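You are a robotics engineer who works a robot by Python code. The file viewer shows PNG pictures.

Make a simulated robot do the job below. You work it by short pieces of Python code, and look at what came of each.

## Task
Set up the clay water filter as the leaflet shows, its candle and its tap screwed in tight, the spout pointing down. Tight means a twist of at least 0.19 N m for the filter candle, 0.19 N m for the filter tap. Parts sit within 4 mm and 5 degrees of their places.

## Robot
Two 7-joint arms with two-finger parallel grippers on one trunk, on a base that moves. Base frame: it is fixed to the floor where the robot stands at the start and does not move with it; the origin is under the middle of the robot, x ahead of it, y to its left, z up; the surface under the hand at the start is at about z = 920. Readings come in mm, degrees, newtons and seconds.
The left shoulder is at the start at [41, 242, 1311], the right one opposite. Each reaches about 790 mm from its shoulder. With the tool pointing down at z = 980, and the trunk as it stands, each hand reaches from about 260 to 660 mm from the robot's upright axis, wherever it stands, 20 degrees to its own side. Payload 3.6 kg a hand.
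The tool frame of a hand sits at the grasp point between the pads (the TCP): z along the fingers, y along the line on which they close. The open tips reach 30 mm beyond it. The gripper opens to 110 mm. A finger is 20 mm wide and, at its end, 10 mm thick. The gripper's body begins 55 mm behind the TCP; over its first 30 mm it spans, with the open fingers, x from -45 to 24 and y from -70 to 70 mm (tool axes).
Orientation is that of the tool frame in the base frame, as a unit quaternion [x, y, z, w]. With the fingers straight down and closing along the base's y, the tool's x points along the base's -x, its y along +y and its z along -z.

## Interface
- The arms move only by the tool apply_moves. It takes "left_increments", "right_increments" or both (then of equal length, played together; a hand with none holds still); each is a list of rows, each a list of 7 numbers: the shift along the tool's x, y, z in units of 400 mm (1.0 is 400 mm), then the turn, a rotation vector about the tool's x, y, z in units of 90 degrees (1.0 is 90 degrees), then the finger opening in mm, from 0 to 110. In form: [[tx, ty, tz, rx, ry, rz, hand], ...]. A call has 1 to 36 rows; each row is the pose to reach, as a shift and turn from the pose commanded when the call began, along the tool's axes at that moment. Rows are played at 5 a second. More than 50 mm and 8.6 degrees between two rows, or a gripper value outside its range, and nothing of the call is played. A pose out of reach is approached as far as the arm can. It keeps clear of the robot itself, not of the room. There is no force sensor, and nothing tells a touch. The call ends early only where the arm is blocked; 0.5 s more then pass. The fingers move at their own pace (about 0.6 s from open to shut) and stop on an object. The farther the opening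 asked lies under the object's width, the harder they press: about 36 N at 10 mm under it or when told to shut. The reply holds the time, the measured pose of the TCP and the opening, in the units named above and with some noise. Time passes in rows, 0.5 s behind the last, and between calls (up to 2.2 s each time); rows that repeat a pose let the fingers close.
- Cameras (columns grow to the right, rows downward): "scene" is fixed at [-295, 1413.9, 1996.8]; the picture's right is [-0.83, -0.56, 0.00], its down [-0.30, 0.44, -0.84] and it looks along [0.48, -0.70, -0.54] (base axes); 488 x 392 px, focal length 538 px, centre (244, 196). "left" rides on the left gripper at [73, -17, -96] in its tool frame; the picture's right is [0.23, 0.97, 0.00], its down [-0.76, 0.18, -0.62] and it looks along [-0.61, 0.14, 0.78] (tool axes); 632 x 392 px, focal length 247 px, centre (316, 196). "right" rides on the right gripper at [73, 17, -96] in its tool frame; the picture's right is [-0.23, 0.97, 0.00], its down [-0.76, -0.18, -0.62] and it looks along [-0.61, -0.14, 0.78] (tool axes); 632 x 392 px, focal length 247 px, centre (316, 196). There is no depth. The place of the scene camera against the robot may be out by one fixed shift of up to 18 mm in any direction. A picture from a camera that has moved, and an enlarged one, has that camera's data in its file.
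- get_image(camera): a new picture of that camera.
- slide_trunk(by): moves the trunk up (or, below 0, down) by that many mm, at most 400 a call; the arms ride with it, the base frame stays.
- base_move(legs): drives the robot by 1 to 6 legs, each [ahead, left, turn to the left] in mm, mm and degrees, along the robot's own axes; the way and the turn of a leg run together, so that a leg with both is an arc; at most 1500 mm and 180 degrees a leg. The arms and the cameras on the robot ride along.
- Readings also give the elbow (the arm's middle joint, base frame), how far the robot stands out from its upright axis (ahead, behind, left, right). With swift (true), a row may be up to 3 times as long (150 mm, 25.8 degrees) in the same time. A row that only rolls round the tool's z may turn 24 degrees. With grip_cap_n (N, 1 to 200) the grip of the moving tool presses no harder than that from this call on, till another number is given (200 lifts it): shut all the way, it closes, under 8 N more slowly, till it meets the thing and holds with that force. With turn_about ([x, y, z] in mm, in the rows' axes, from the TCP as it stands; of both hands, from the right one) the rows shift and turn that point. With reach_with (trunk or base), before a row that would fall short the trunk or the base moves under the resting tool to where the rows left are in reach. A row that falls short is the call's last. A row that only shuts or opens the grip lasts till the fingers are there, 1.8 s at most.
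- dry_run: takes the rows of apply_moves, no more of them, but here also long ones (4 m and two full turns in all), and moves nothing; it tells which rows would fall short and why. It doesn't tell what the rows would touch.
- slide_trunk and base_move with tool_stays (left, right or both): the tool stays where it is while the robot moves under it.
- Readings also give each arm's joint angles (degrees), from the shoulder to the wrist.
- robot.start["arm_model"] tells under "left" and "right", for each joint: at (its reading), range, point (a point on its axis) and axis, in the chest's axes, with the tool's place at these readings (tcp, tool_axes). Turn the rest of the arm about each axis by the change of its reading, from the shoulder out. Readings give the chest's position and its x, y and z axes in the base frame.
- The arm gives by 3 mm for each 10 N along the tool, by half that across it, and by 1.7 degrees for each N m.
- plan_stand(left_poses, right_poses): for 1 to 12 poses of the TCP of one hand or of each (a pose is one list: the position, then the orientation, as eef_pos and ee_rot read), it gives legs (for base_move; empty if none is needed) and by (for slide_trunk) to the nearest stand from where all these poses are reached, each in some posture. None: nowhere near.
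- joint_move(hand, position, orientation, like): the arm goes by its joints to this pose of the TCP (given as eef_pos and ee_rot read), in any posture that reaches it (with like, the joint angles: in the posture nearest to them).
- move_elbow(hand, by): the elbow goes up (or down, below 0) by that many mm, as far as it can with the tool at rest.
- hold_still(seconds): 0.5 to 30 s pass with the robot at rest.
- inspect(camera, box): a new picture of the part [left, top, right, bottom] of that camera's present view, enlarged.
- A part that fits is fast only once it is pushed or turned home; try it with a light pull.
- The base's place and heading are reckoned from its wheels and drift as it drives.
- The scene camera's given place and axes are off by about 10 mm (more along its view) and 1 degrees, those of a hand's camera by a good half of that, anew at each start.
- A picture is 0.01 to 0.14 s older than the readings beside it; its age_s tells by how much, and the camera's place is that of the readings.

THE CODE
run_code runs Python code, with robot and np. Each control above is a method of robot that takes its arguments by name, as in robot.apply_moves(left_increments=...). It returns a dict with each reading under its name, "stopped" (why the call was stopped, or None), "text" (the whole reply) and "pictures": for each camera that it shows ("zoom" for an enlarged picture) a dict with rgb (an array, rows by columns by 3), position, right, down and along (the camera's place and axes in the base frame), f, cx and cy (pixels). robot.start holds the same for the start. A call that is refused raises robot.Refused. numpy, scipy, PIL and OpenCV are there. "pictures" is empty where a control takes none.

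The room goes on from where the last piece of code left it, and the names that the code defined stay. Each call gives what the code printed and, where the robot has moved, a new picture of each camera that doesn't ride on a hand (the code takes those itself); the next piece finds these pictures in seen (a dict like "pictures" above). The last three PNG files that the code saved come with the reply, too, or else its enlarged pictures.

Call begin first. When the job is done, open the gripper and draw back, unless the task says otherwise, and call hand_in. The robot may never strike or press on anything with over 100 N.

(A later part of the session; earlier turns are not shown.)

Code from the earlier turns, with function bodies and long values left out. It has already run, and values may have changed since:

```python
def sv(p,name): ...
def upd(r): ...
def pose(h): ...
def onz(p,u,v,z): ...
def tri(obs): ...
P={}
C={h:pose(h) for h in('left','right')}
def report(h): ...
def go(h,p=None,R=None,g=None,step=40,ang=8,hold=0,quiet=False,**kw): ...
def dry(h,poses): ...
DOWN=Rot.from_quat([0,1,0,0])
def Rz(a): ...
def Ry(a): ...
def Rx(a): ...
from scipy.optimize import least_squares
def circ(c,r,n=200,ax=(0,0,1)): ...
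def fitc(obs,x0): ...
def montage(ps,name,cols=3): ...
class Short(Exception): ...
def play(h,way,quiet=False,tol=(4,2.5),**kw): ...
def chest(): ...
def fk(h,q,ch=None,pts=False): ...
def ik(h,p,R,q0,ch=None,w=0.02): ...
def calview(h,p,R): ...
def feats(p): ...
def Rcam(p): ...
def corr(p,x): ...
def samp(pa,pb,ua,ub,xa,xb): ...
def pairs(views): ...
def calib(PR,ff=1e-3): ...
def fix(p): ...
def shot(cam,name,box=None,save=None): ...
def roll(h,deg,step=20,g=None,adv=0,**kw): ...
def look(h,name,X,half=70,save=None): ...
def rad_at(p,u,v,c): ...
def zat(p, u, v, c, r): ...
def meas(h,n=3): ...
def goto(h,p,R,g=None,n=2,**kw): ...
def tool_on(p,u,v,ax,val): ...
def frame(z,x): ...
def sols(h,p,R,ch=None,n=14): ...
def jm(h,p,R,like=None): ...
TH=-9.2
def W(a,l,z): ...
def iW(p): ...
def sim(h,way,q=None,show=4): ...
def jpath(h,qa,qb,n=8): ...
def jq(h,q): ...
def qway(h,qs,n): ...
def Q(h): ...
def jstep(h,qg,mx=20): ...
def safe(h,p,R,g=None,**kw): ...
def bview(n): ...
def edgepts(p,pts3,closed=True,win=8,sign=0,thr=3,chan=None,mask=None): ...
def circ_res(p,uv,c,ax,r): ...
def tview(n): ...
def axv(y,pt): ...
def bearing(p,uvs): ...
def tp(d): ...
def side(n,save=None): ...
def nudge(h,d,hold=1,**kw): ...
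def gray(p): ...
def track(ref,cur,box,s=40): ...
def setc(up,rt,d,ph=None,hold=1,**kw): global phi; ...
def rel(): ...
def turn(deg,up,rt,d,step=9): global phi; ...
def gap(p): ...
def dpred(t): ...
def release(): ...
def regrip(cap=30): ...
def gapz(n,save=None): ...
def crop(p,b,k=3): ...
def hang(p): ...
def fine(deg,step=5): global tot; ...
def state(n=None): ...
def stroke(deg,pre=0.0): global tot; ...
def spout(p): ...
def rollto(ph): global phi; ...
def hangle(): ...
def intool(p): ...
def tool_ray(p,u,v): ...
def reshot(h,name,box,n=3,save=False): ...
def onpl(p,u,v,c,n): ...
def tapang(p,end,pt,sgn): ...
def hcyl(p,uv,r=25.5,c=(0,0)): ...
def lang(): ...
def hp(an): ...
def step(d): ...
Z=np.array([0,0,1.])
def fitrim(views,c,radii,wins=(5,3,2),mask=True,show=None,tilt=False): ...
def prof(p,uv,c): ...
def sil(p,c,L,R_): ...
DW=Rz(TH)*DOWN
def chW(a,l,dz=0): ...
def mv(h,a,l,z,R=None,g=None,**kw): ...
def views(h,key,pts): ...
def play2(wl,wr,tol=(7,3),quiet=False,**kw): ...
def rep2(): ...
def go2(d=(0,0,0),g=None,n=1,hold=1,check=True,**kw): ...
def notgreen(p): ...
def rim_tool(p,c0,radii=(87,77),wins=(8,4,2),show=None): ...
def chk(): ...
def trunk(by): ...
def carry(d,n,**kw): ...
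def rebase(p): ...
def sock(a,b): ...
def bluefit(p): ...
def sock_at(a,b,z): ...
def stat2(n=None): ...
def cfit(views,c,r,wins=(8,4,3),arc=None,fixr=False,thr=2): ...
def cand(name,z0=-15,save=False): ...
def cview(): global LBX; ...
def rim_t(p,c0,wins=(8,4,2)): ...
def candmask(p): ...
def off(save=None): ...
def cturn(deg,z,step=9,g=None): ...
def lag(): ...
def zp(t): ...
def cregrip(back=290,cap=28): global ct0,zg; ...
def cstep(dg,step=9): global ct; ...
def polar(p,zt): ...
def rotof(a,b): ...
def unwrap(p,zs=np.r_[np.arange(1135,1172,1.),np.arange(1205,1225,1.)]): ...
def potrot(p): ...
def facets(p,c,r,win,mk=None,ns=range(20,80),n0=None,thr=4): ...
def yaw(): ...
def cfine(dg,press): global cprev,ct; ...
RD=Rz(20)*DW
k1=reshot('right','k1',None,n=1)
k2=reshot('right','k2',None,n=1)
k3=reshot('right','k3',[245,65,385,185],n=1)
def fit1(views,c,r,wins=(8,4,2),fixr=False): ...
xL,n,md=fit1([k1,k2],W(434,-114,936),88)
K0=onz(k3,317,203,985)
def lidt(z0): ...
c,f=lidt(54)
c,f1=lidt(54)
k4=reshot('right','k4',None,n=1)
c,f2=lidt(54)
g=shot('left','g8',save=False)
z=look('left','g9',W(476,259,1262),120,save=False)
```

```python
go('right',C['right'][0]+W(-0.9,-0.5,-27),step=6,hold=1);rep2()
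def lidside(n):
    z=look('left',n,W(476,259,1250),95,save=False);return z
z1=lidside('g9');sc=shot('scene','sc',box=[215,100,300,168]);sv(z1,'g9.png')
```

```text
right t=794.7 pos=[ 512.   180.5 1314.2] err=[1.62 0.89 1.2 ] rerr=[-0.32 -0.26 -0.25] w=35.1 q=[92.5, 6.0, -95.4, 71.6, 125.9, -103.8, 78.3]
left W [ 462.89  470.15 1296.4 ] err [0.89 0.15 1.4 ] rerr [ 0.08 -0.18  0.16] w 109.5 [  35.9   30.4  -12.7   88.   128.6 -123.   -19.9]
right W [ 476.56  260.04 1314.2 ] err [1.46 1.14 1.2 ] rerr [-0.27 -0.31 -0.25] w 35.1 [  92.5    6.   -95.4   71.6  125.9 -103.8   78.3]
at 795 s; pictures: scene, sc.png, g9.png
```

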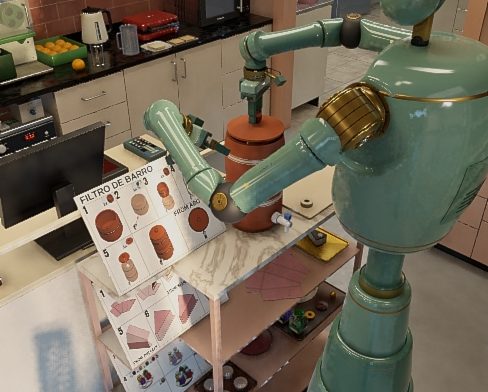

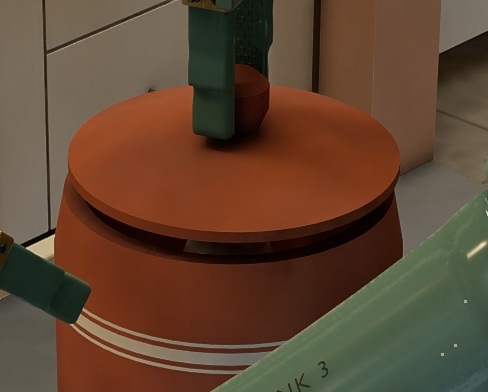

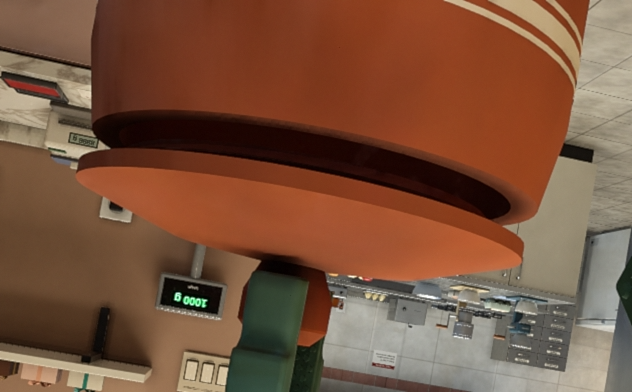

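```python
cW=W(476,259.3,1244)
print('rim',[round(rad_at(z1,*uv,cW),1) for uv in[(92,122),(538,207)]],'lid',[round(rad_at(z1,*uv,cW),1) for uv in[(77,167),(524,252)]])
sc_=dict(sc)
print('scene rim',[round(rad_at(sc,*uv,cW),1) for uv in[(66,180),(394,195)]],'lid',[round(rad_at(sc,*uv,cW),1) for uv in[(68,160),(401,165)]])
o=[]
for dz in(-4,-3,-2.5,-2,-1.5,-1.5):
    nudge('right',[0,0,dz],tol=(8,4));p,R=pose('right');c,f=lidt(54);print(iW(p),'cmd',C['right'][0][2].round(1));o.append(lidside('g9'))
    if p[2]-C['right'][0][2]>3: break
montage(o[-4:],'m.png',2)
```

```text
rim [np.float64(88.5), np.float64(85.0)] lid [np.float64(90.6), np.float64(82.8)]
scene rim [np.float64(83.2), np.float64(89.1)] lid [np.float64(81.9), np.float64(92.0)]
lid in tool [ 0.71 -0.26 54.   88.89] 119 0.13
[ 476.01  259.65 1310.1 ] cmd 1309.0
lid in tool [ 0.73 -0.24 54.02 88.89] 118 0.12
[ 475.93  259.53 1306.4 ] cmd 1306.0
lid in tool [ 0.95 -0.21 54.07 88.89] 119 0.13
[ 476.7   259.15 1304.3 ] cmd 1303.5
lid in tool [ 1.73 -0.24 54.22 88.89] 121 0.12
[ 476.67  259.35 1303.3 ] cmd 1301.5
lid in tool [ 4.01 -0.21 54.47 88.89] 110 0.21
[ 477.63  260.31 1302.7 ] cmd 1300.0
lid in tool [ 4.06 -0.18 54.45 88.89] 112 0.21
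[ 477.64  260.21 1302.7 ] cmd 1298.5
at 798 s; pictures: scene, m.png
```

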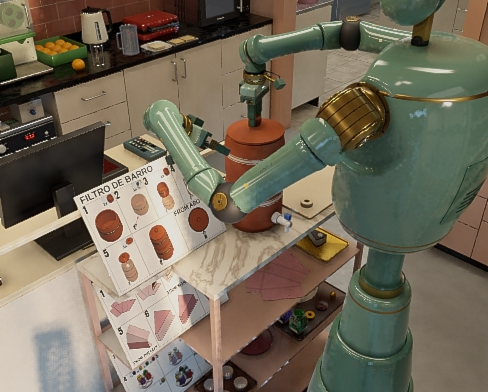

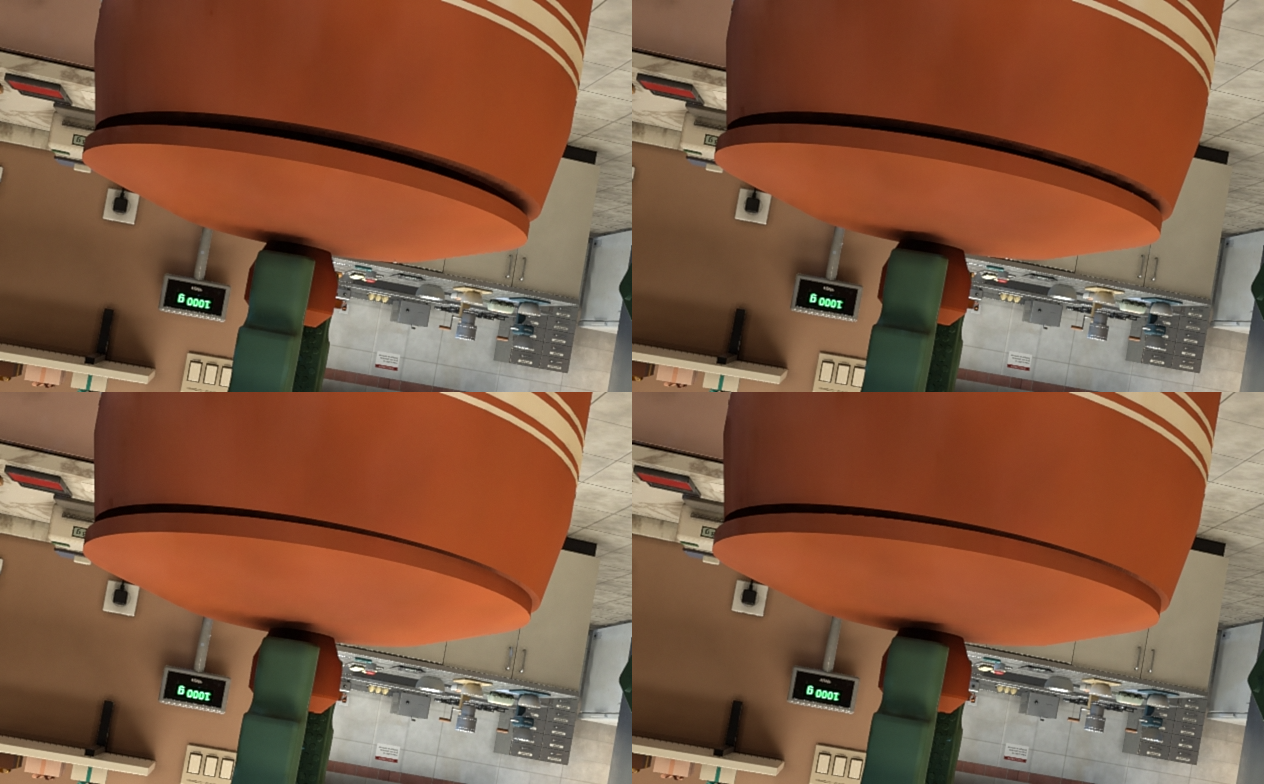

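```python
nudge('right',[0,0,7],tol=(8,4));p,R=pose('right');c,f=lidt(54);print(iW(p))
nudge('right',W(3.2,0.6,0),tol=(8,4));p,R=pose('right');c,f=lidt(54);print(iW(p))
z1=lidside('g9');sc=shot('scene','sc',box=[215,100,300,168]);sv(z1,'g9.png')
```

```text
lid in tool [ 4.04 -0.22 54.44 88.89] 112 0.23
[ 475.17  258.6  1305.7 ]
lid in tool [ 4.11 -0.18 54.48 88.89] 112 0.27
[ 480.78  259.   1304.9 ]
at 799 s; pictures: scene, sc.png, g9.png
```

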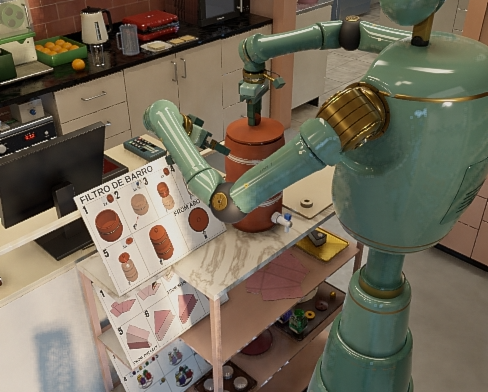

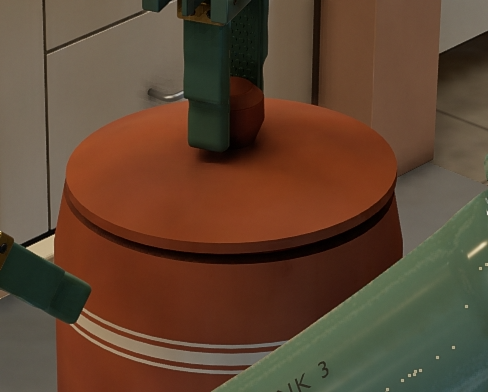

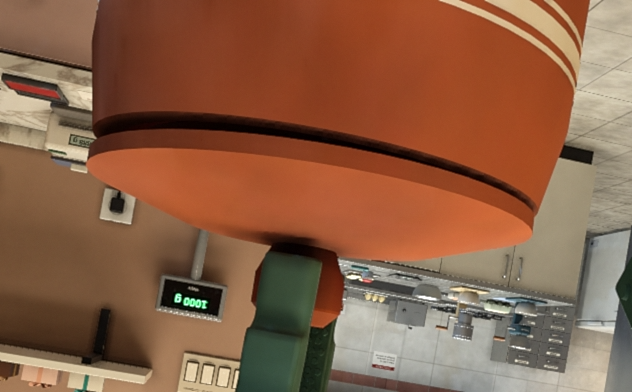

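```python
print('rim',[round(rad_at(z1,*uv,cW),1) for uv in[(92,122),(538,207)]],'lid',[round(rad_at(z1,*uv,cW),1) for uv in[(87,163),(534,228)]])
print('scene lid',[round(rad_at(sc,*uv,cW),1) for uv in[(65,173),(397,175)]])
o=[]
for dz in(-2.5,-2,-1.5,-1.5,-1.5,-1.5):
    nudge('right',[0,0,dz],tol=(8,4));p,R=pose('right');c,f=lidt(54);print(iW(p),'cmd',C['right'][0][2].round(1));o.append(lidside('g9'))
    if p[2]-C['right'][0][2]>3: break
montage(o[-4:],'m.png',2)
```

```text
rim [np.float64(88.5), np.float64(85.0)] lid [np.float64(87.5), np.float64(84.8)]
scene lid [np.float64(83.6), np.float64(90.2)]
lid in tool [ 3.96 -0.2  54.43 88.89] 112 0.2
[ 479.73  259.84 1303.5 ] cmd 1303.0
lid in tool [ 3.84 -0.18 54.41 88.89] 112 0.23
[ 479.3   260.58 1302.4 ] cmd 1301.0
lid in tool [ 2.33 -0.09 54.33 88.89] 118 0.14
[ 478.92  259.81 1301.  ] cmd 1299.5
lid in tool [ 1.48 -0.04 54.24 88.89] 120 0.12
[ 479.17  259.55 1300.3 ] cmd 1298.0
lid in tool [ 1.36 -0.02 54.22 88.89] 119 0.11
[ 479.13  259.75 1300.3 ] cmd 1296.5
at 803 s; pictures: scene, m.png
```

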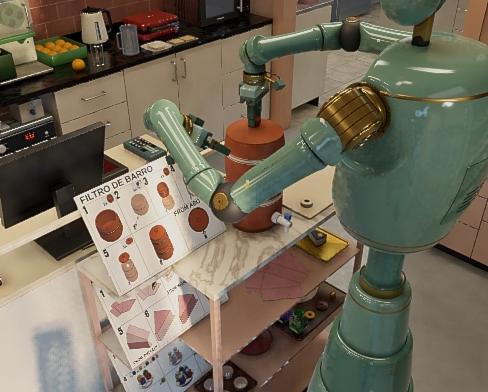

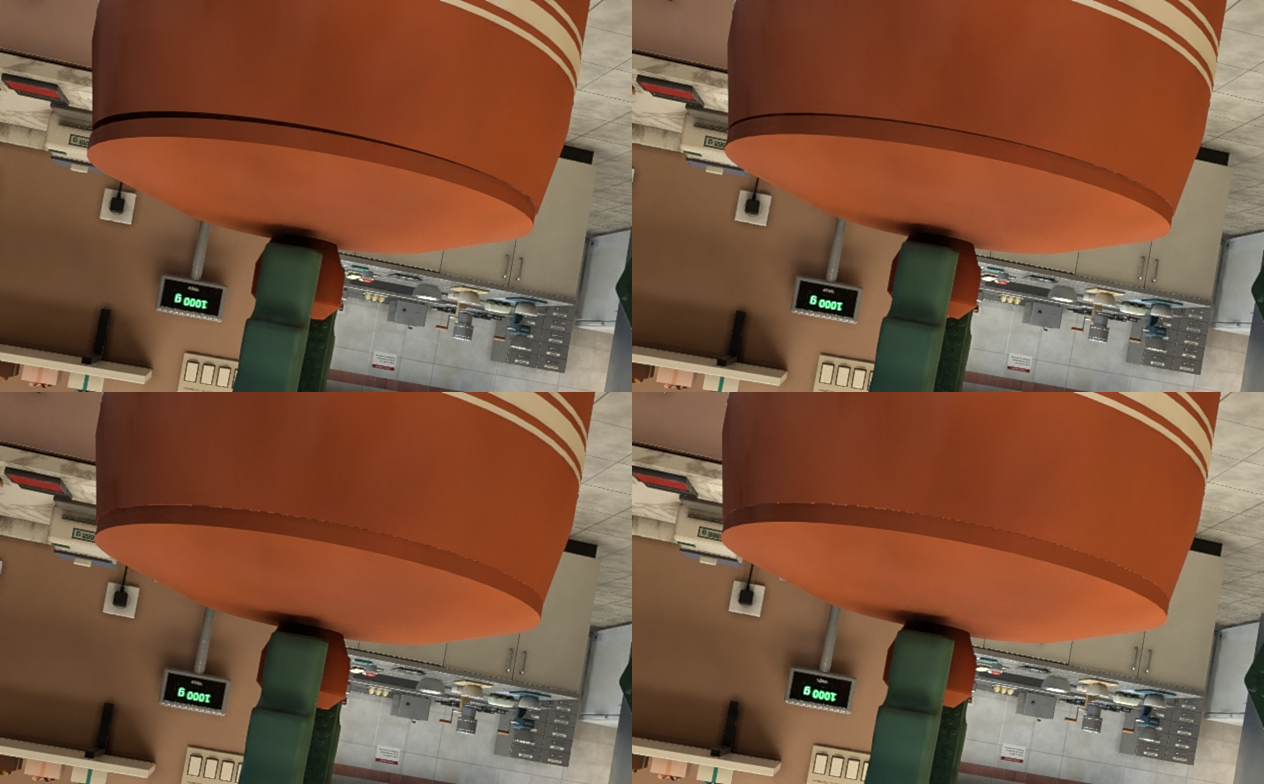

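```python
nudge('right',[0,0,3],tol=(8,4))
go('right',g=60,hold=1,quiet=True)
go('right',C['right'][0]+[0,0,70],step=15,hold=1,quiet=True)
e0=reshot('right','e0',None,n=1);xx,n,md=fit1([e0],W(476,259,1247),88.9,wins=(10,5,2),fixr=True);print('lid W',iW(xx[:3]),n,md)
mv('right',420,80,1370,RD,g=110)
RR=Rz(TH+70)*Ry(-35)*DOWN
mv('right',400,40,1280,RR,hold=1)
e1=reshot('right','e1',None,n=1)
mv('right',380,50,1130,RR,hold=1)
e2=reshot('right','e2',None,n=1)
montage([e0,e1,e2,lidside('g9')],'m.png',2)
```

```text
lid W [ 478.79  259.39 1245.22] 129 0.16
at 814 s; pictures: scene, m.png
```

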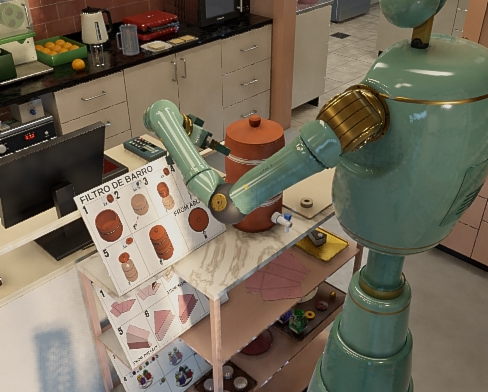

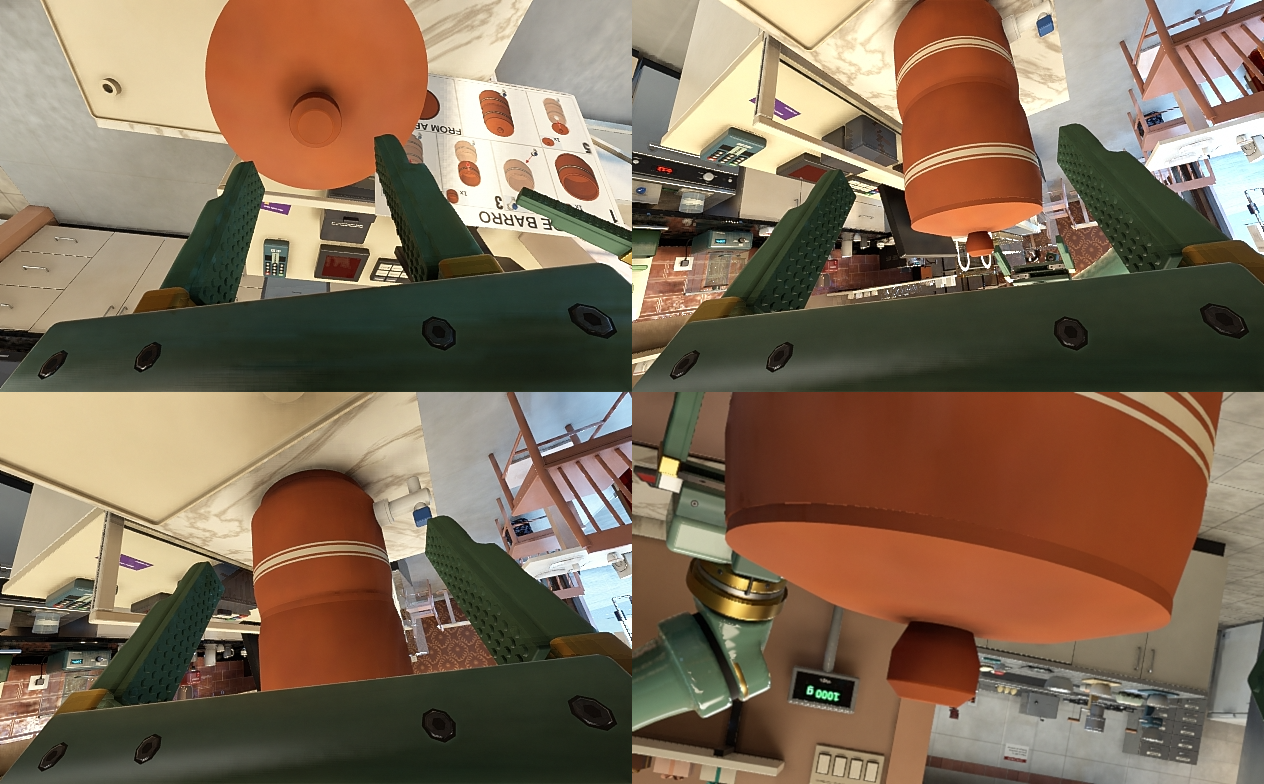

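```python
print('lid vs rim (88.5, 85.0):',[round(rad_at(P['g9'],*uv,cW),1) for uv in[(94,143),(540,218)]])
j1=shot('right','j1',box=[230,150,430,275],save=False);j2=shot('right','j2',box=[350,60,460,150],save=False)
mv('right',370,30,1280,RR);j3=shot('right','j3',box=[265,165,445,275],save=False)
mv('right',330,0,1330,Rz(20)*DW)
mv('left',400,560,1380,Rz(TH-60)*Ry(-15)*DOWN);mv('left',330,560,1380,Rz(TH-20)*DOWN)
rep2()
montage([j1,j2,j3],'m.png',2);shot('scene','sc',box=[170,100,350,250])
```

```text
lid vs rim (88.5, 85.0): [np.float64(87.2), np.float64(85.9)]
left W [ 331.53  559.4  1377.6 ] err [ 1.53 -0.6  -2.4 ] rerr [ 0.09 -0.24  0.24] w 109.5 [  76.7   67.3  -61.2  125.3  145.2 -134.8   87.6]
right W [ 330.88    1.72 1330.2 ] err [0.88 1.72 0.2 ] rerr [-0.05 -0.25 -0.13] w 110.0 [  90.3   62.8  -87.1  128.6  128.5 -112.6   83.1]
at 820 s; pictures: scene, m.png, sc.png
```

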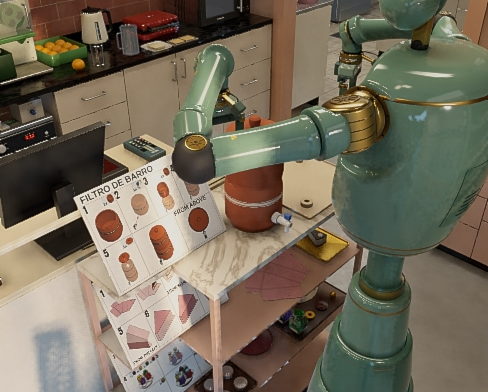

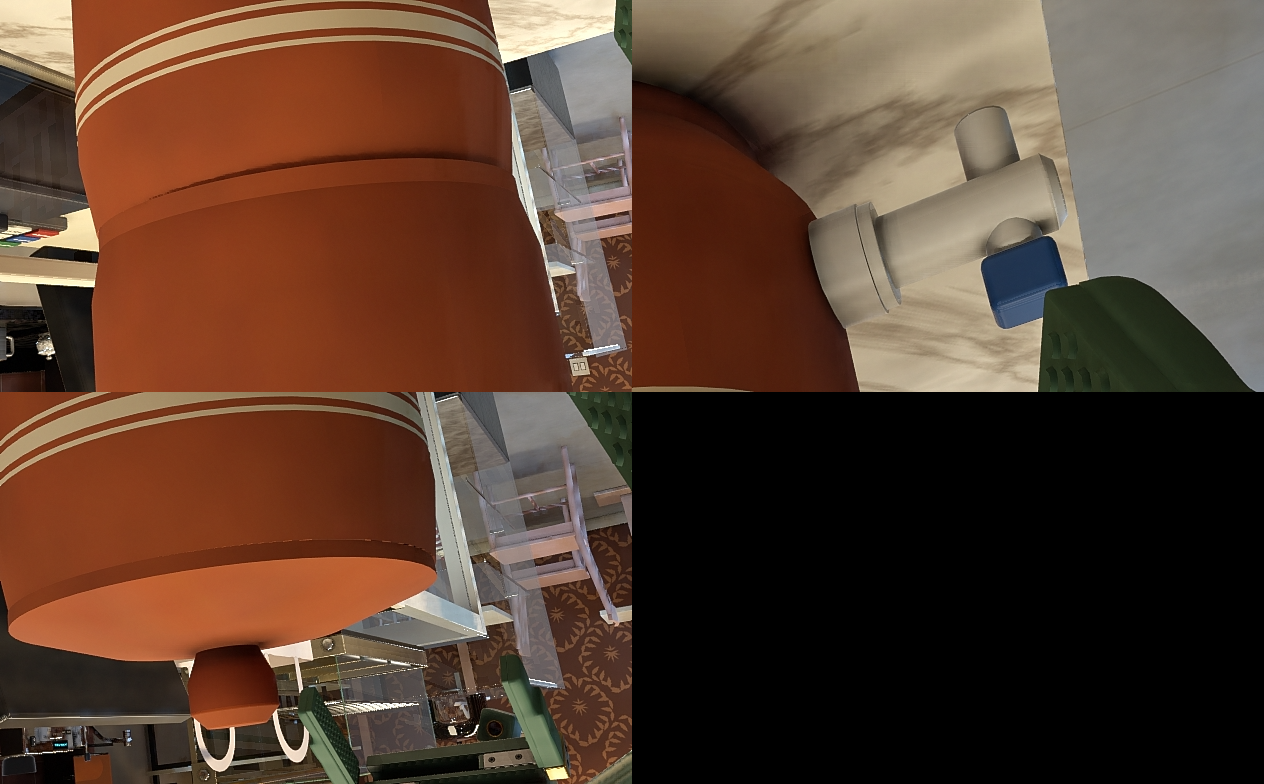

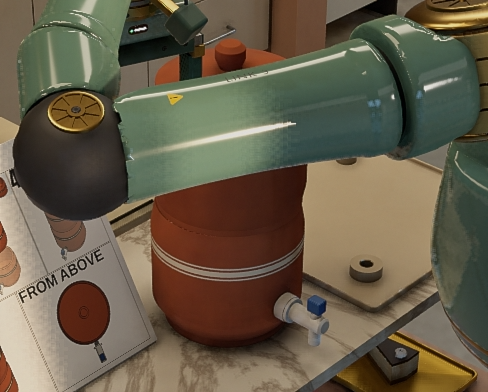

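Request:
hand_in()

```text
Handed in.
```

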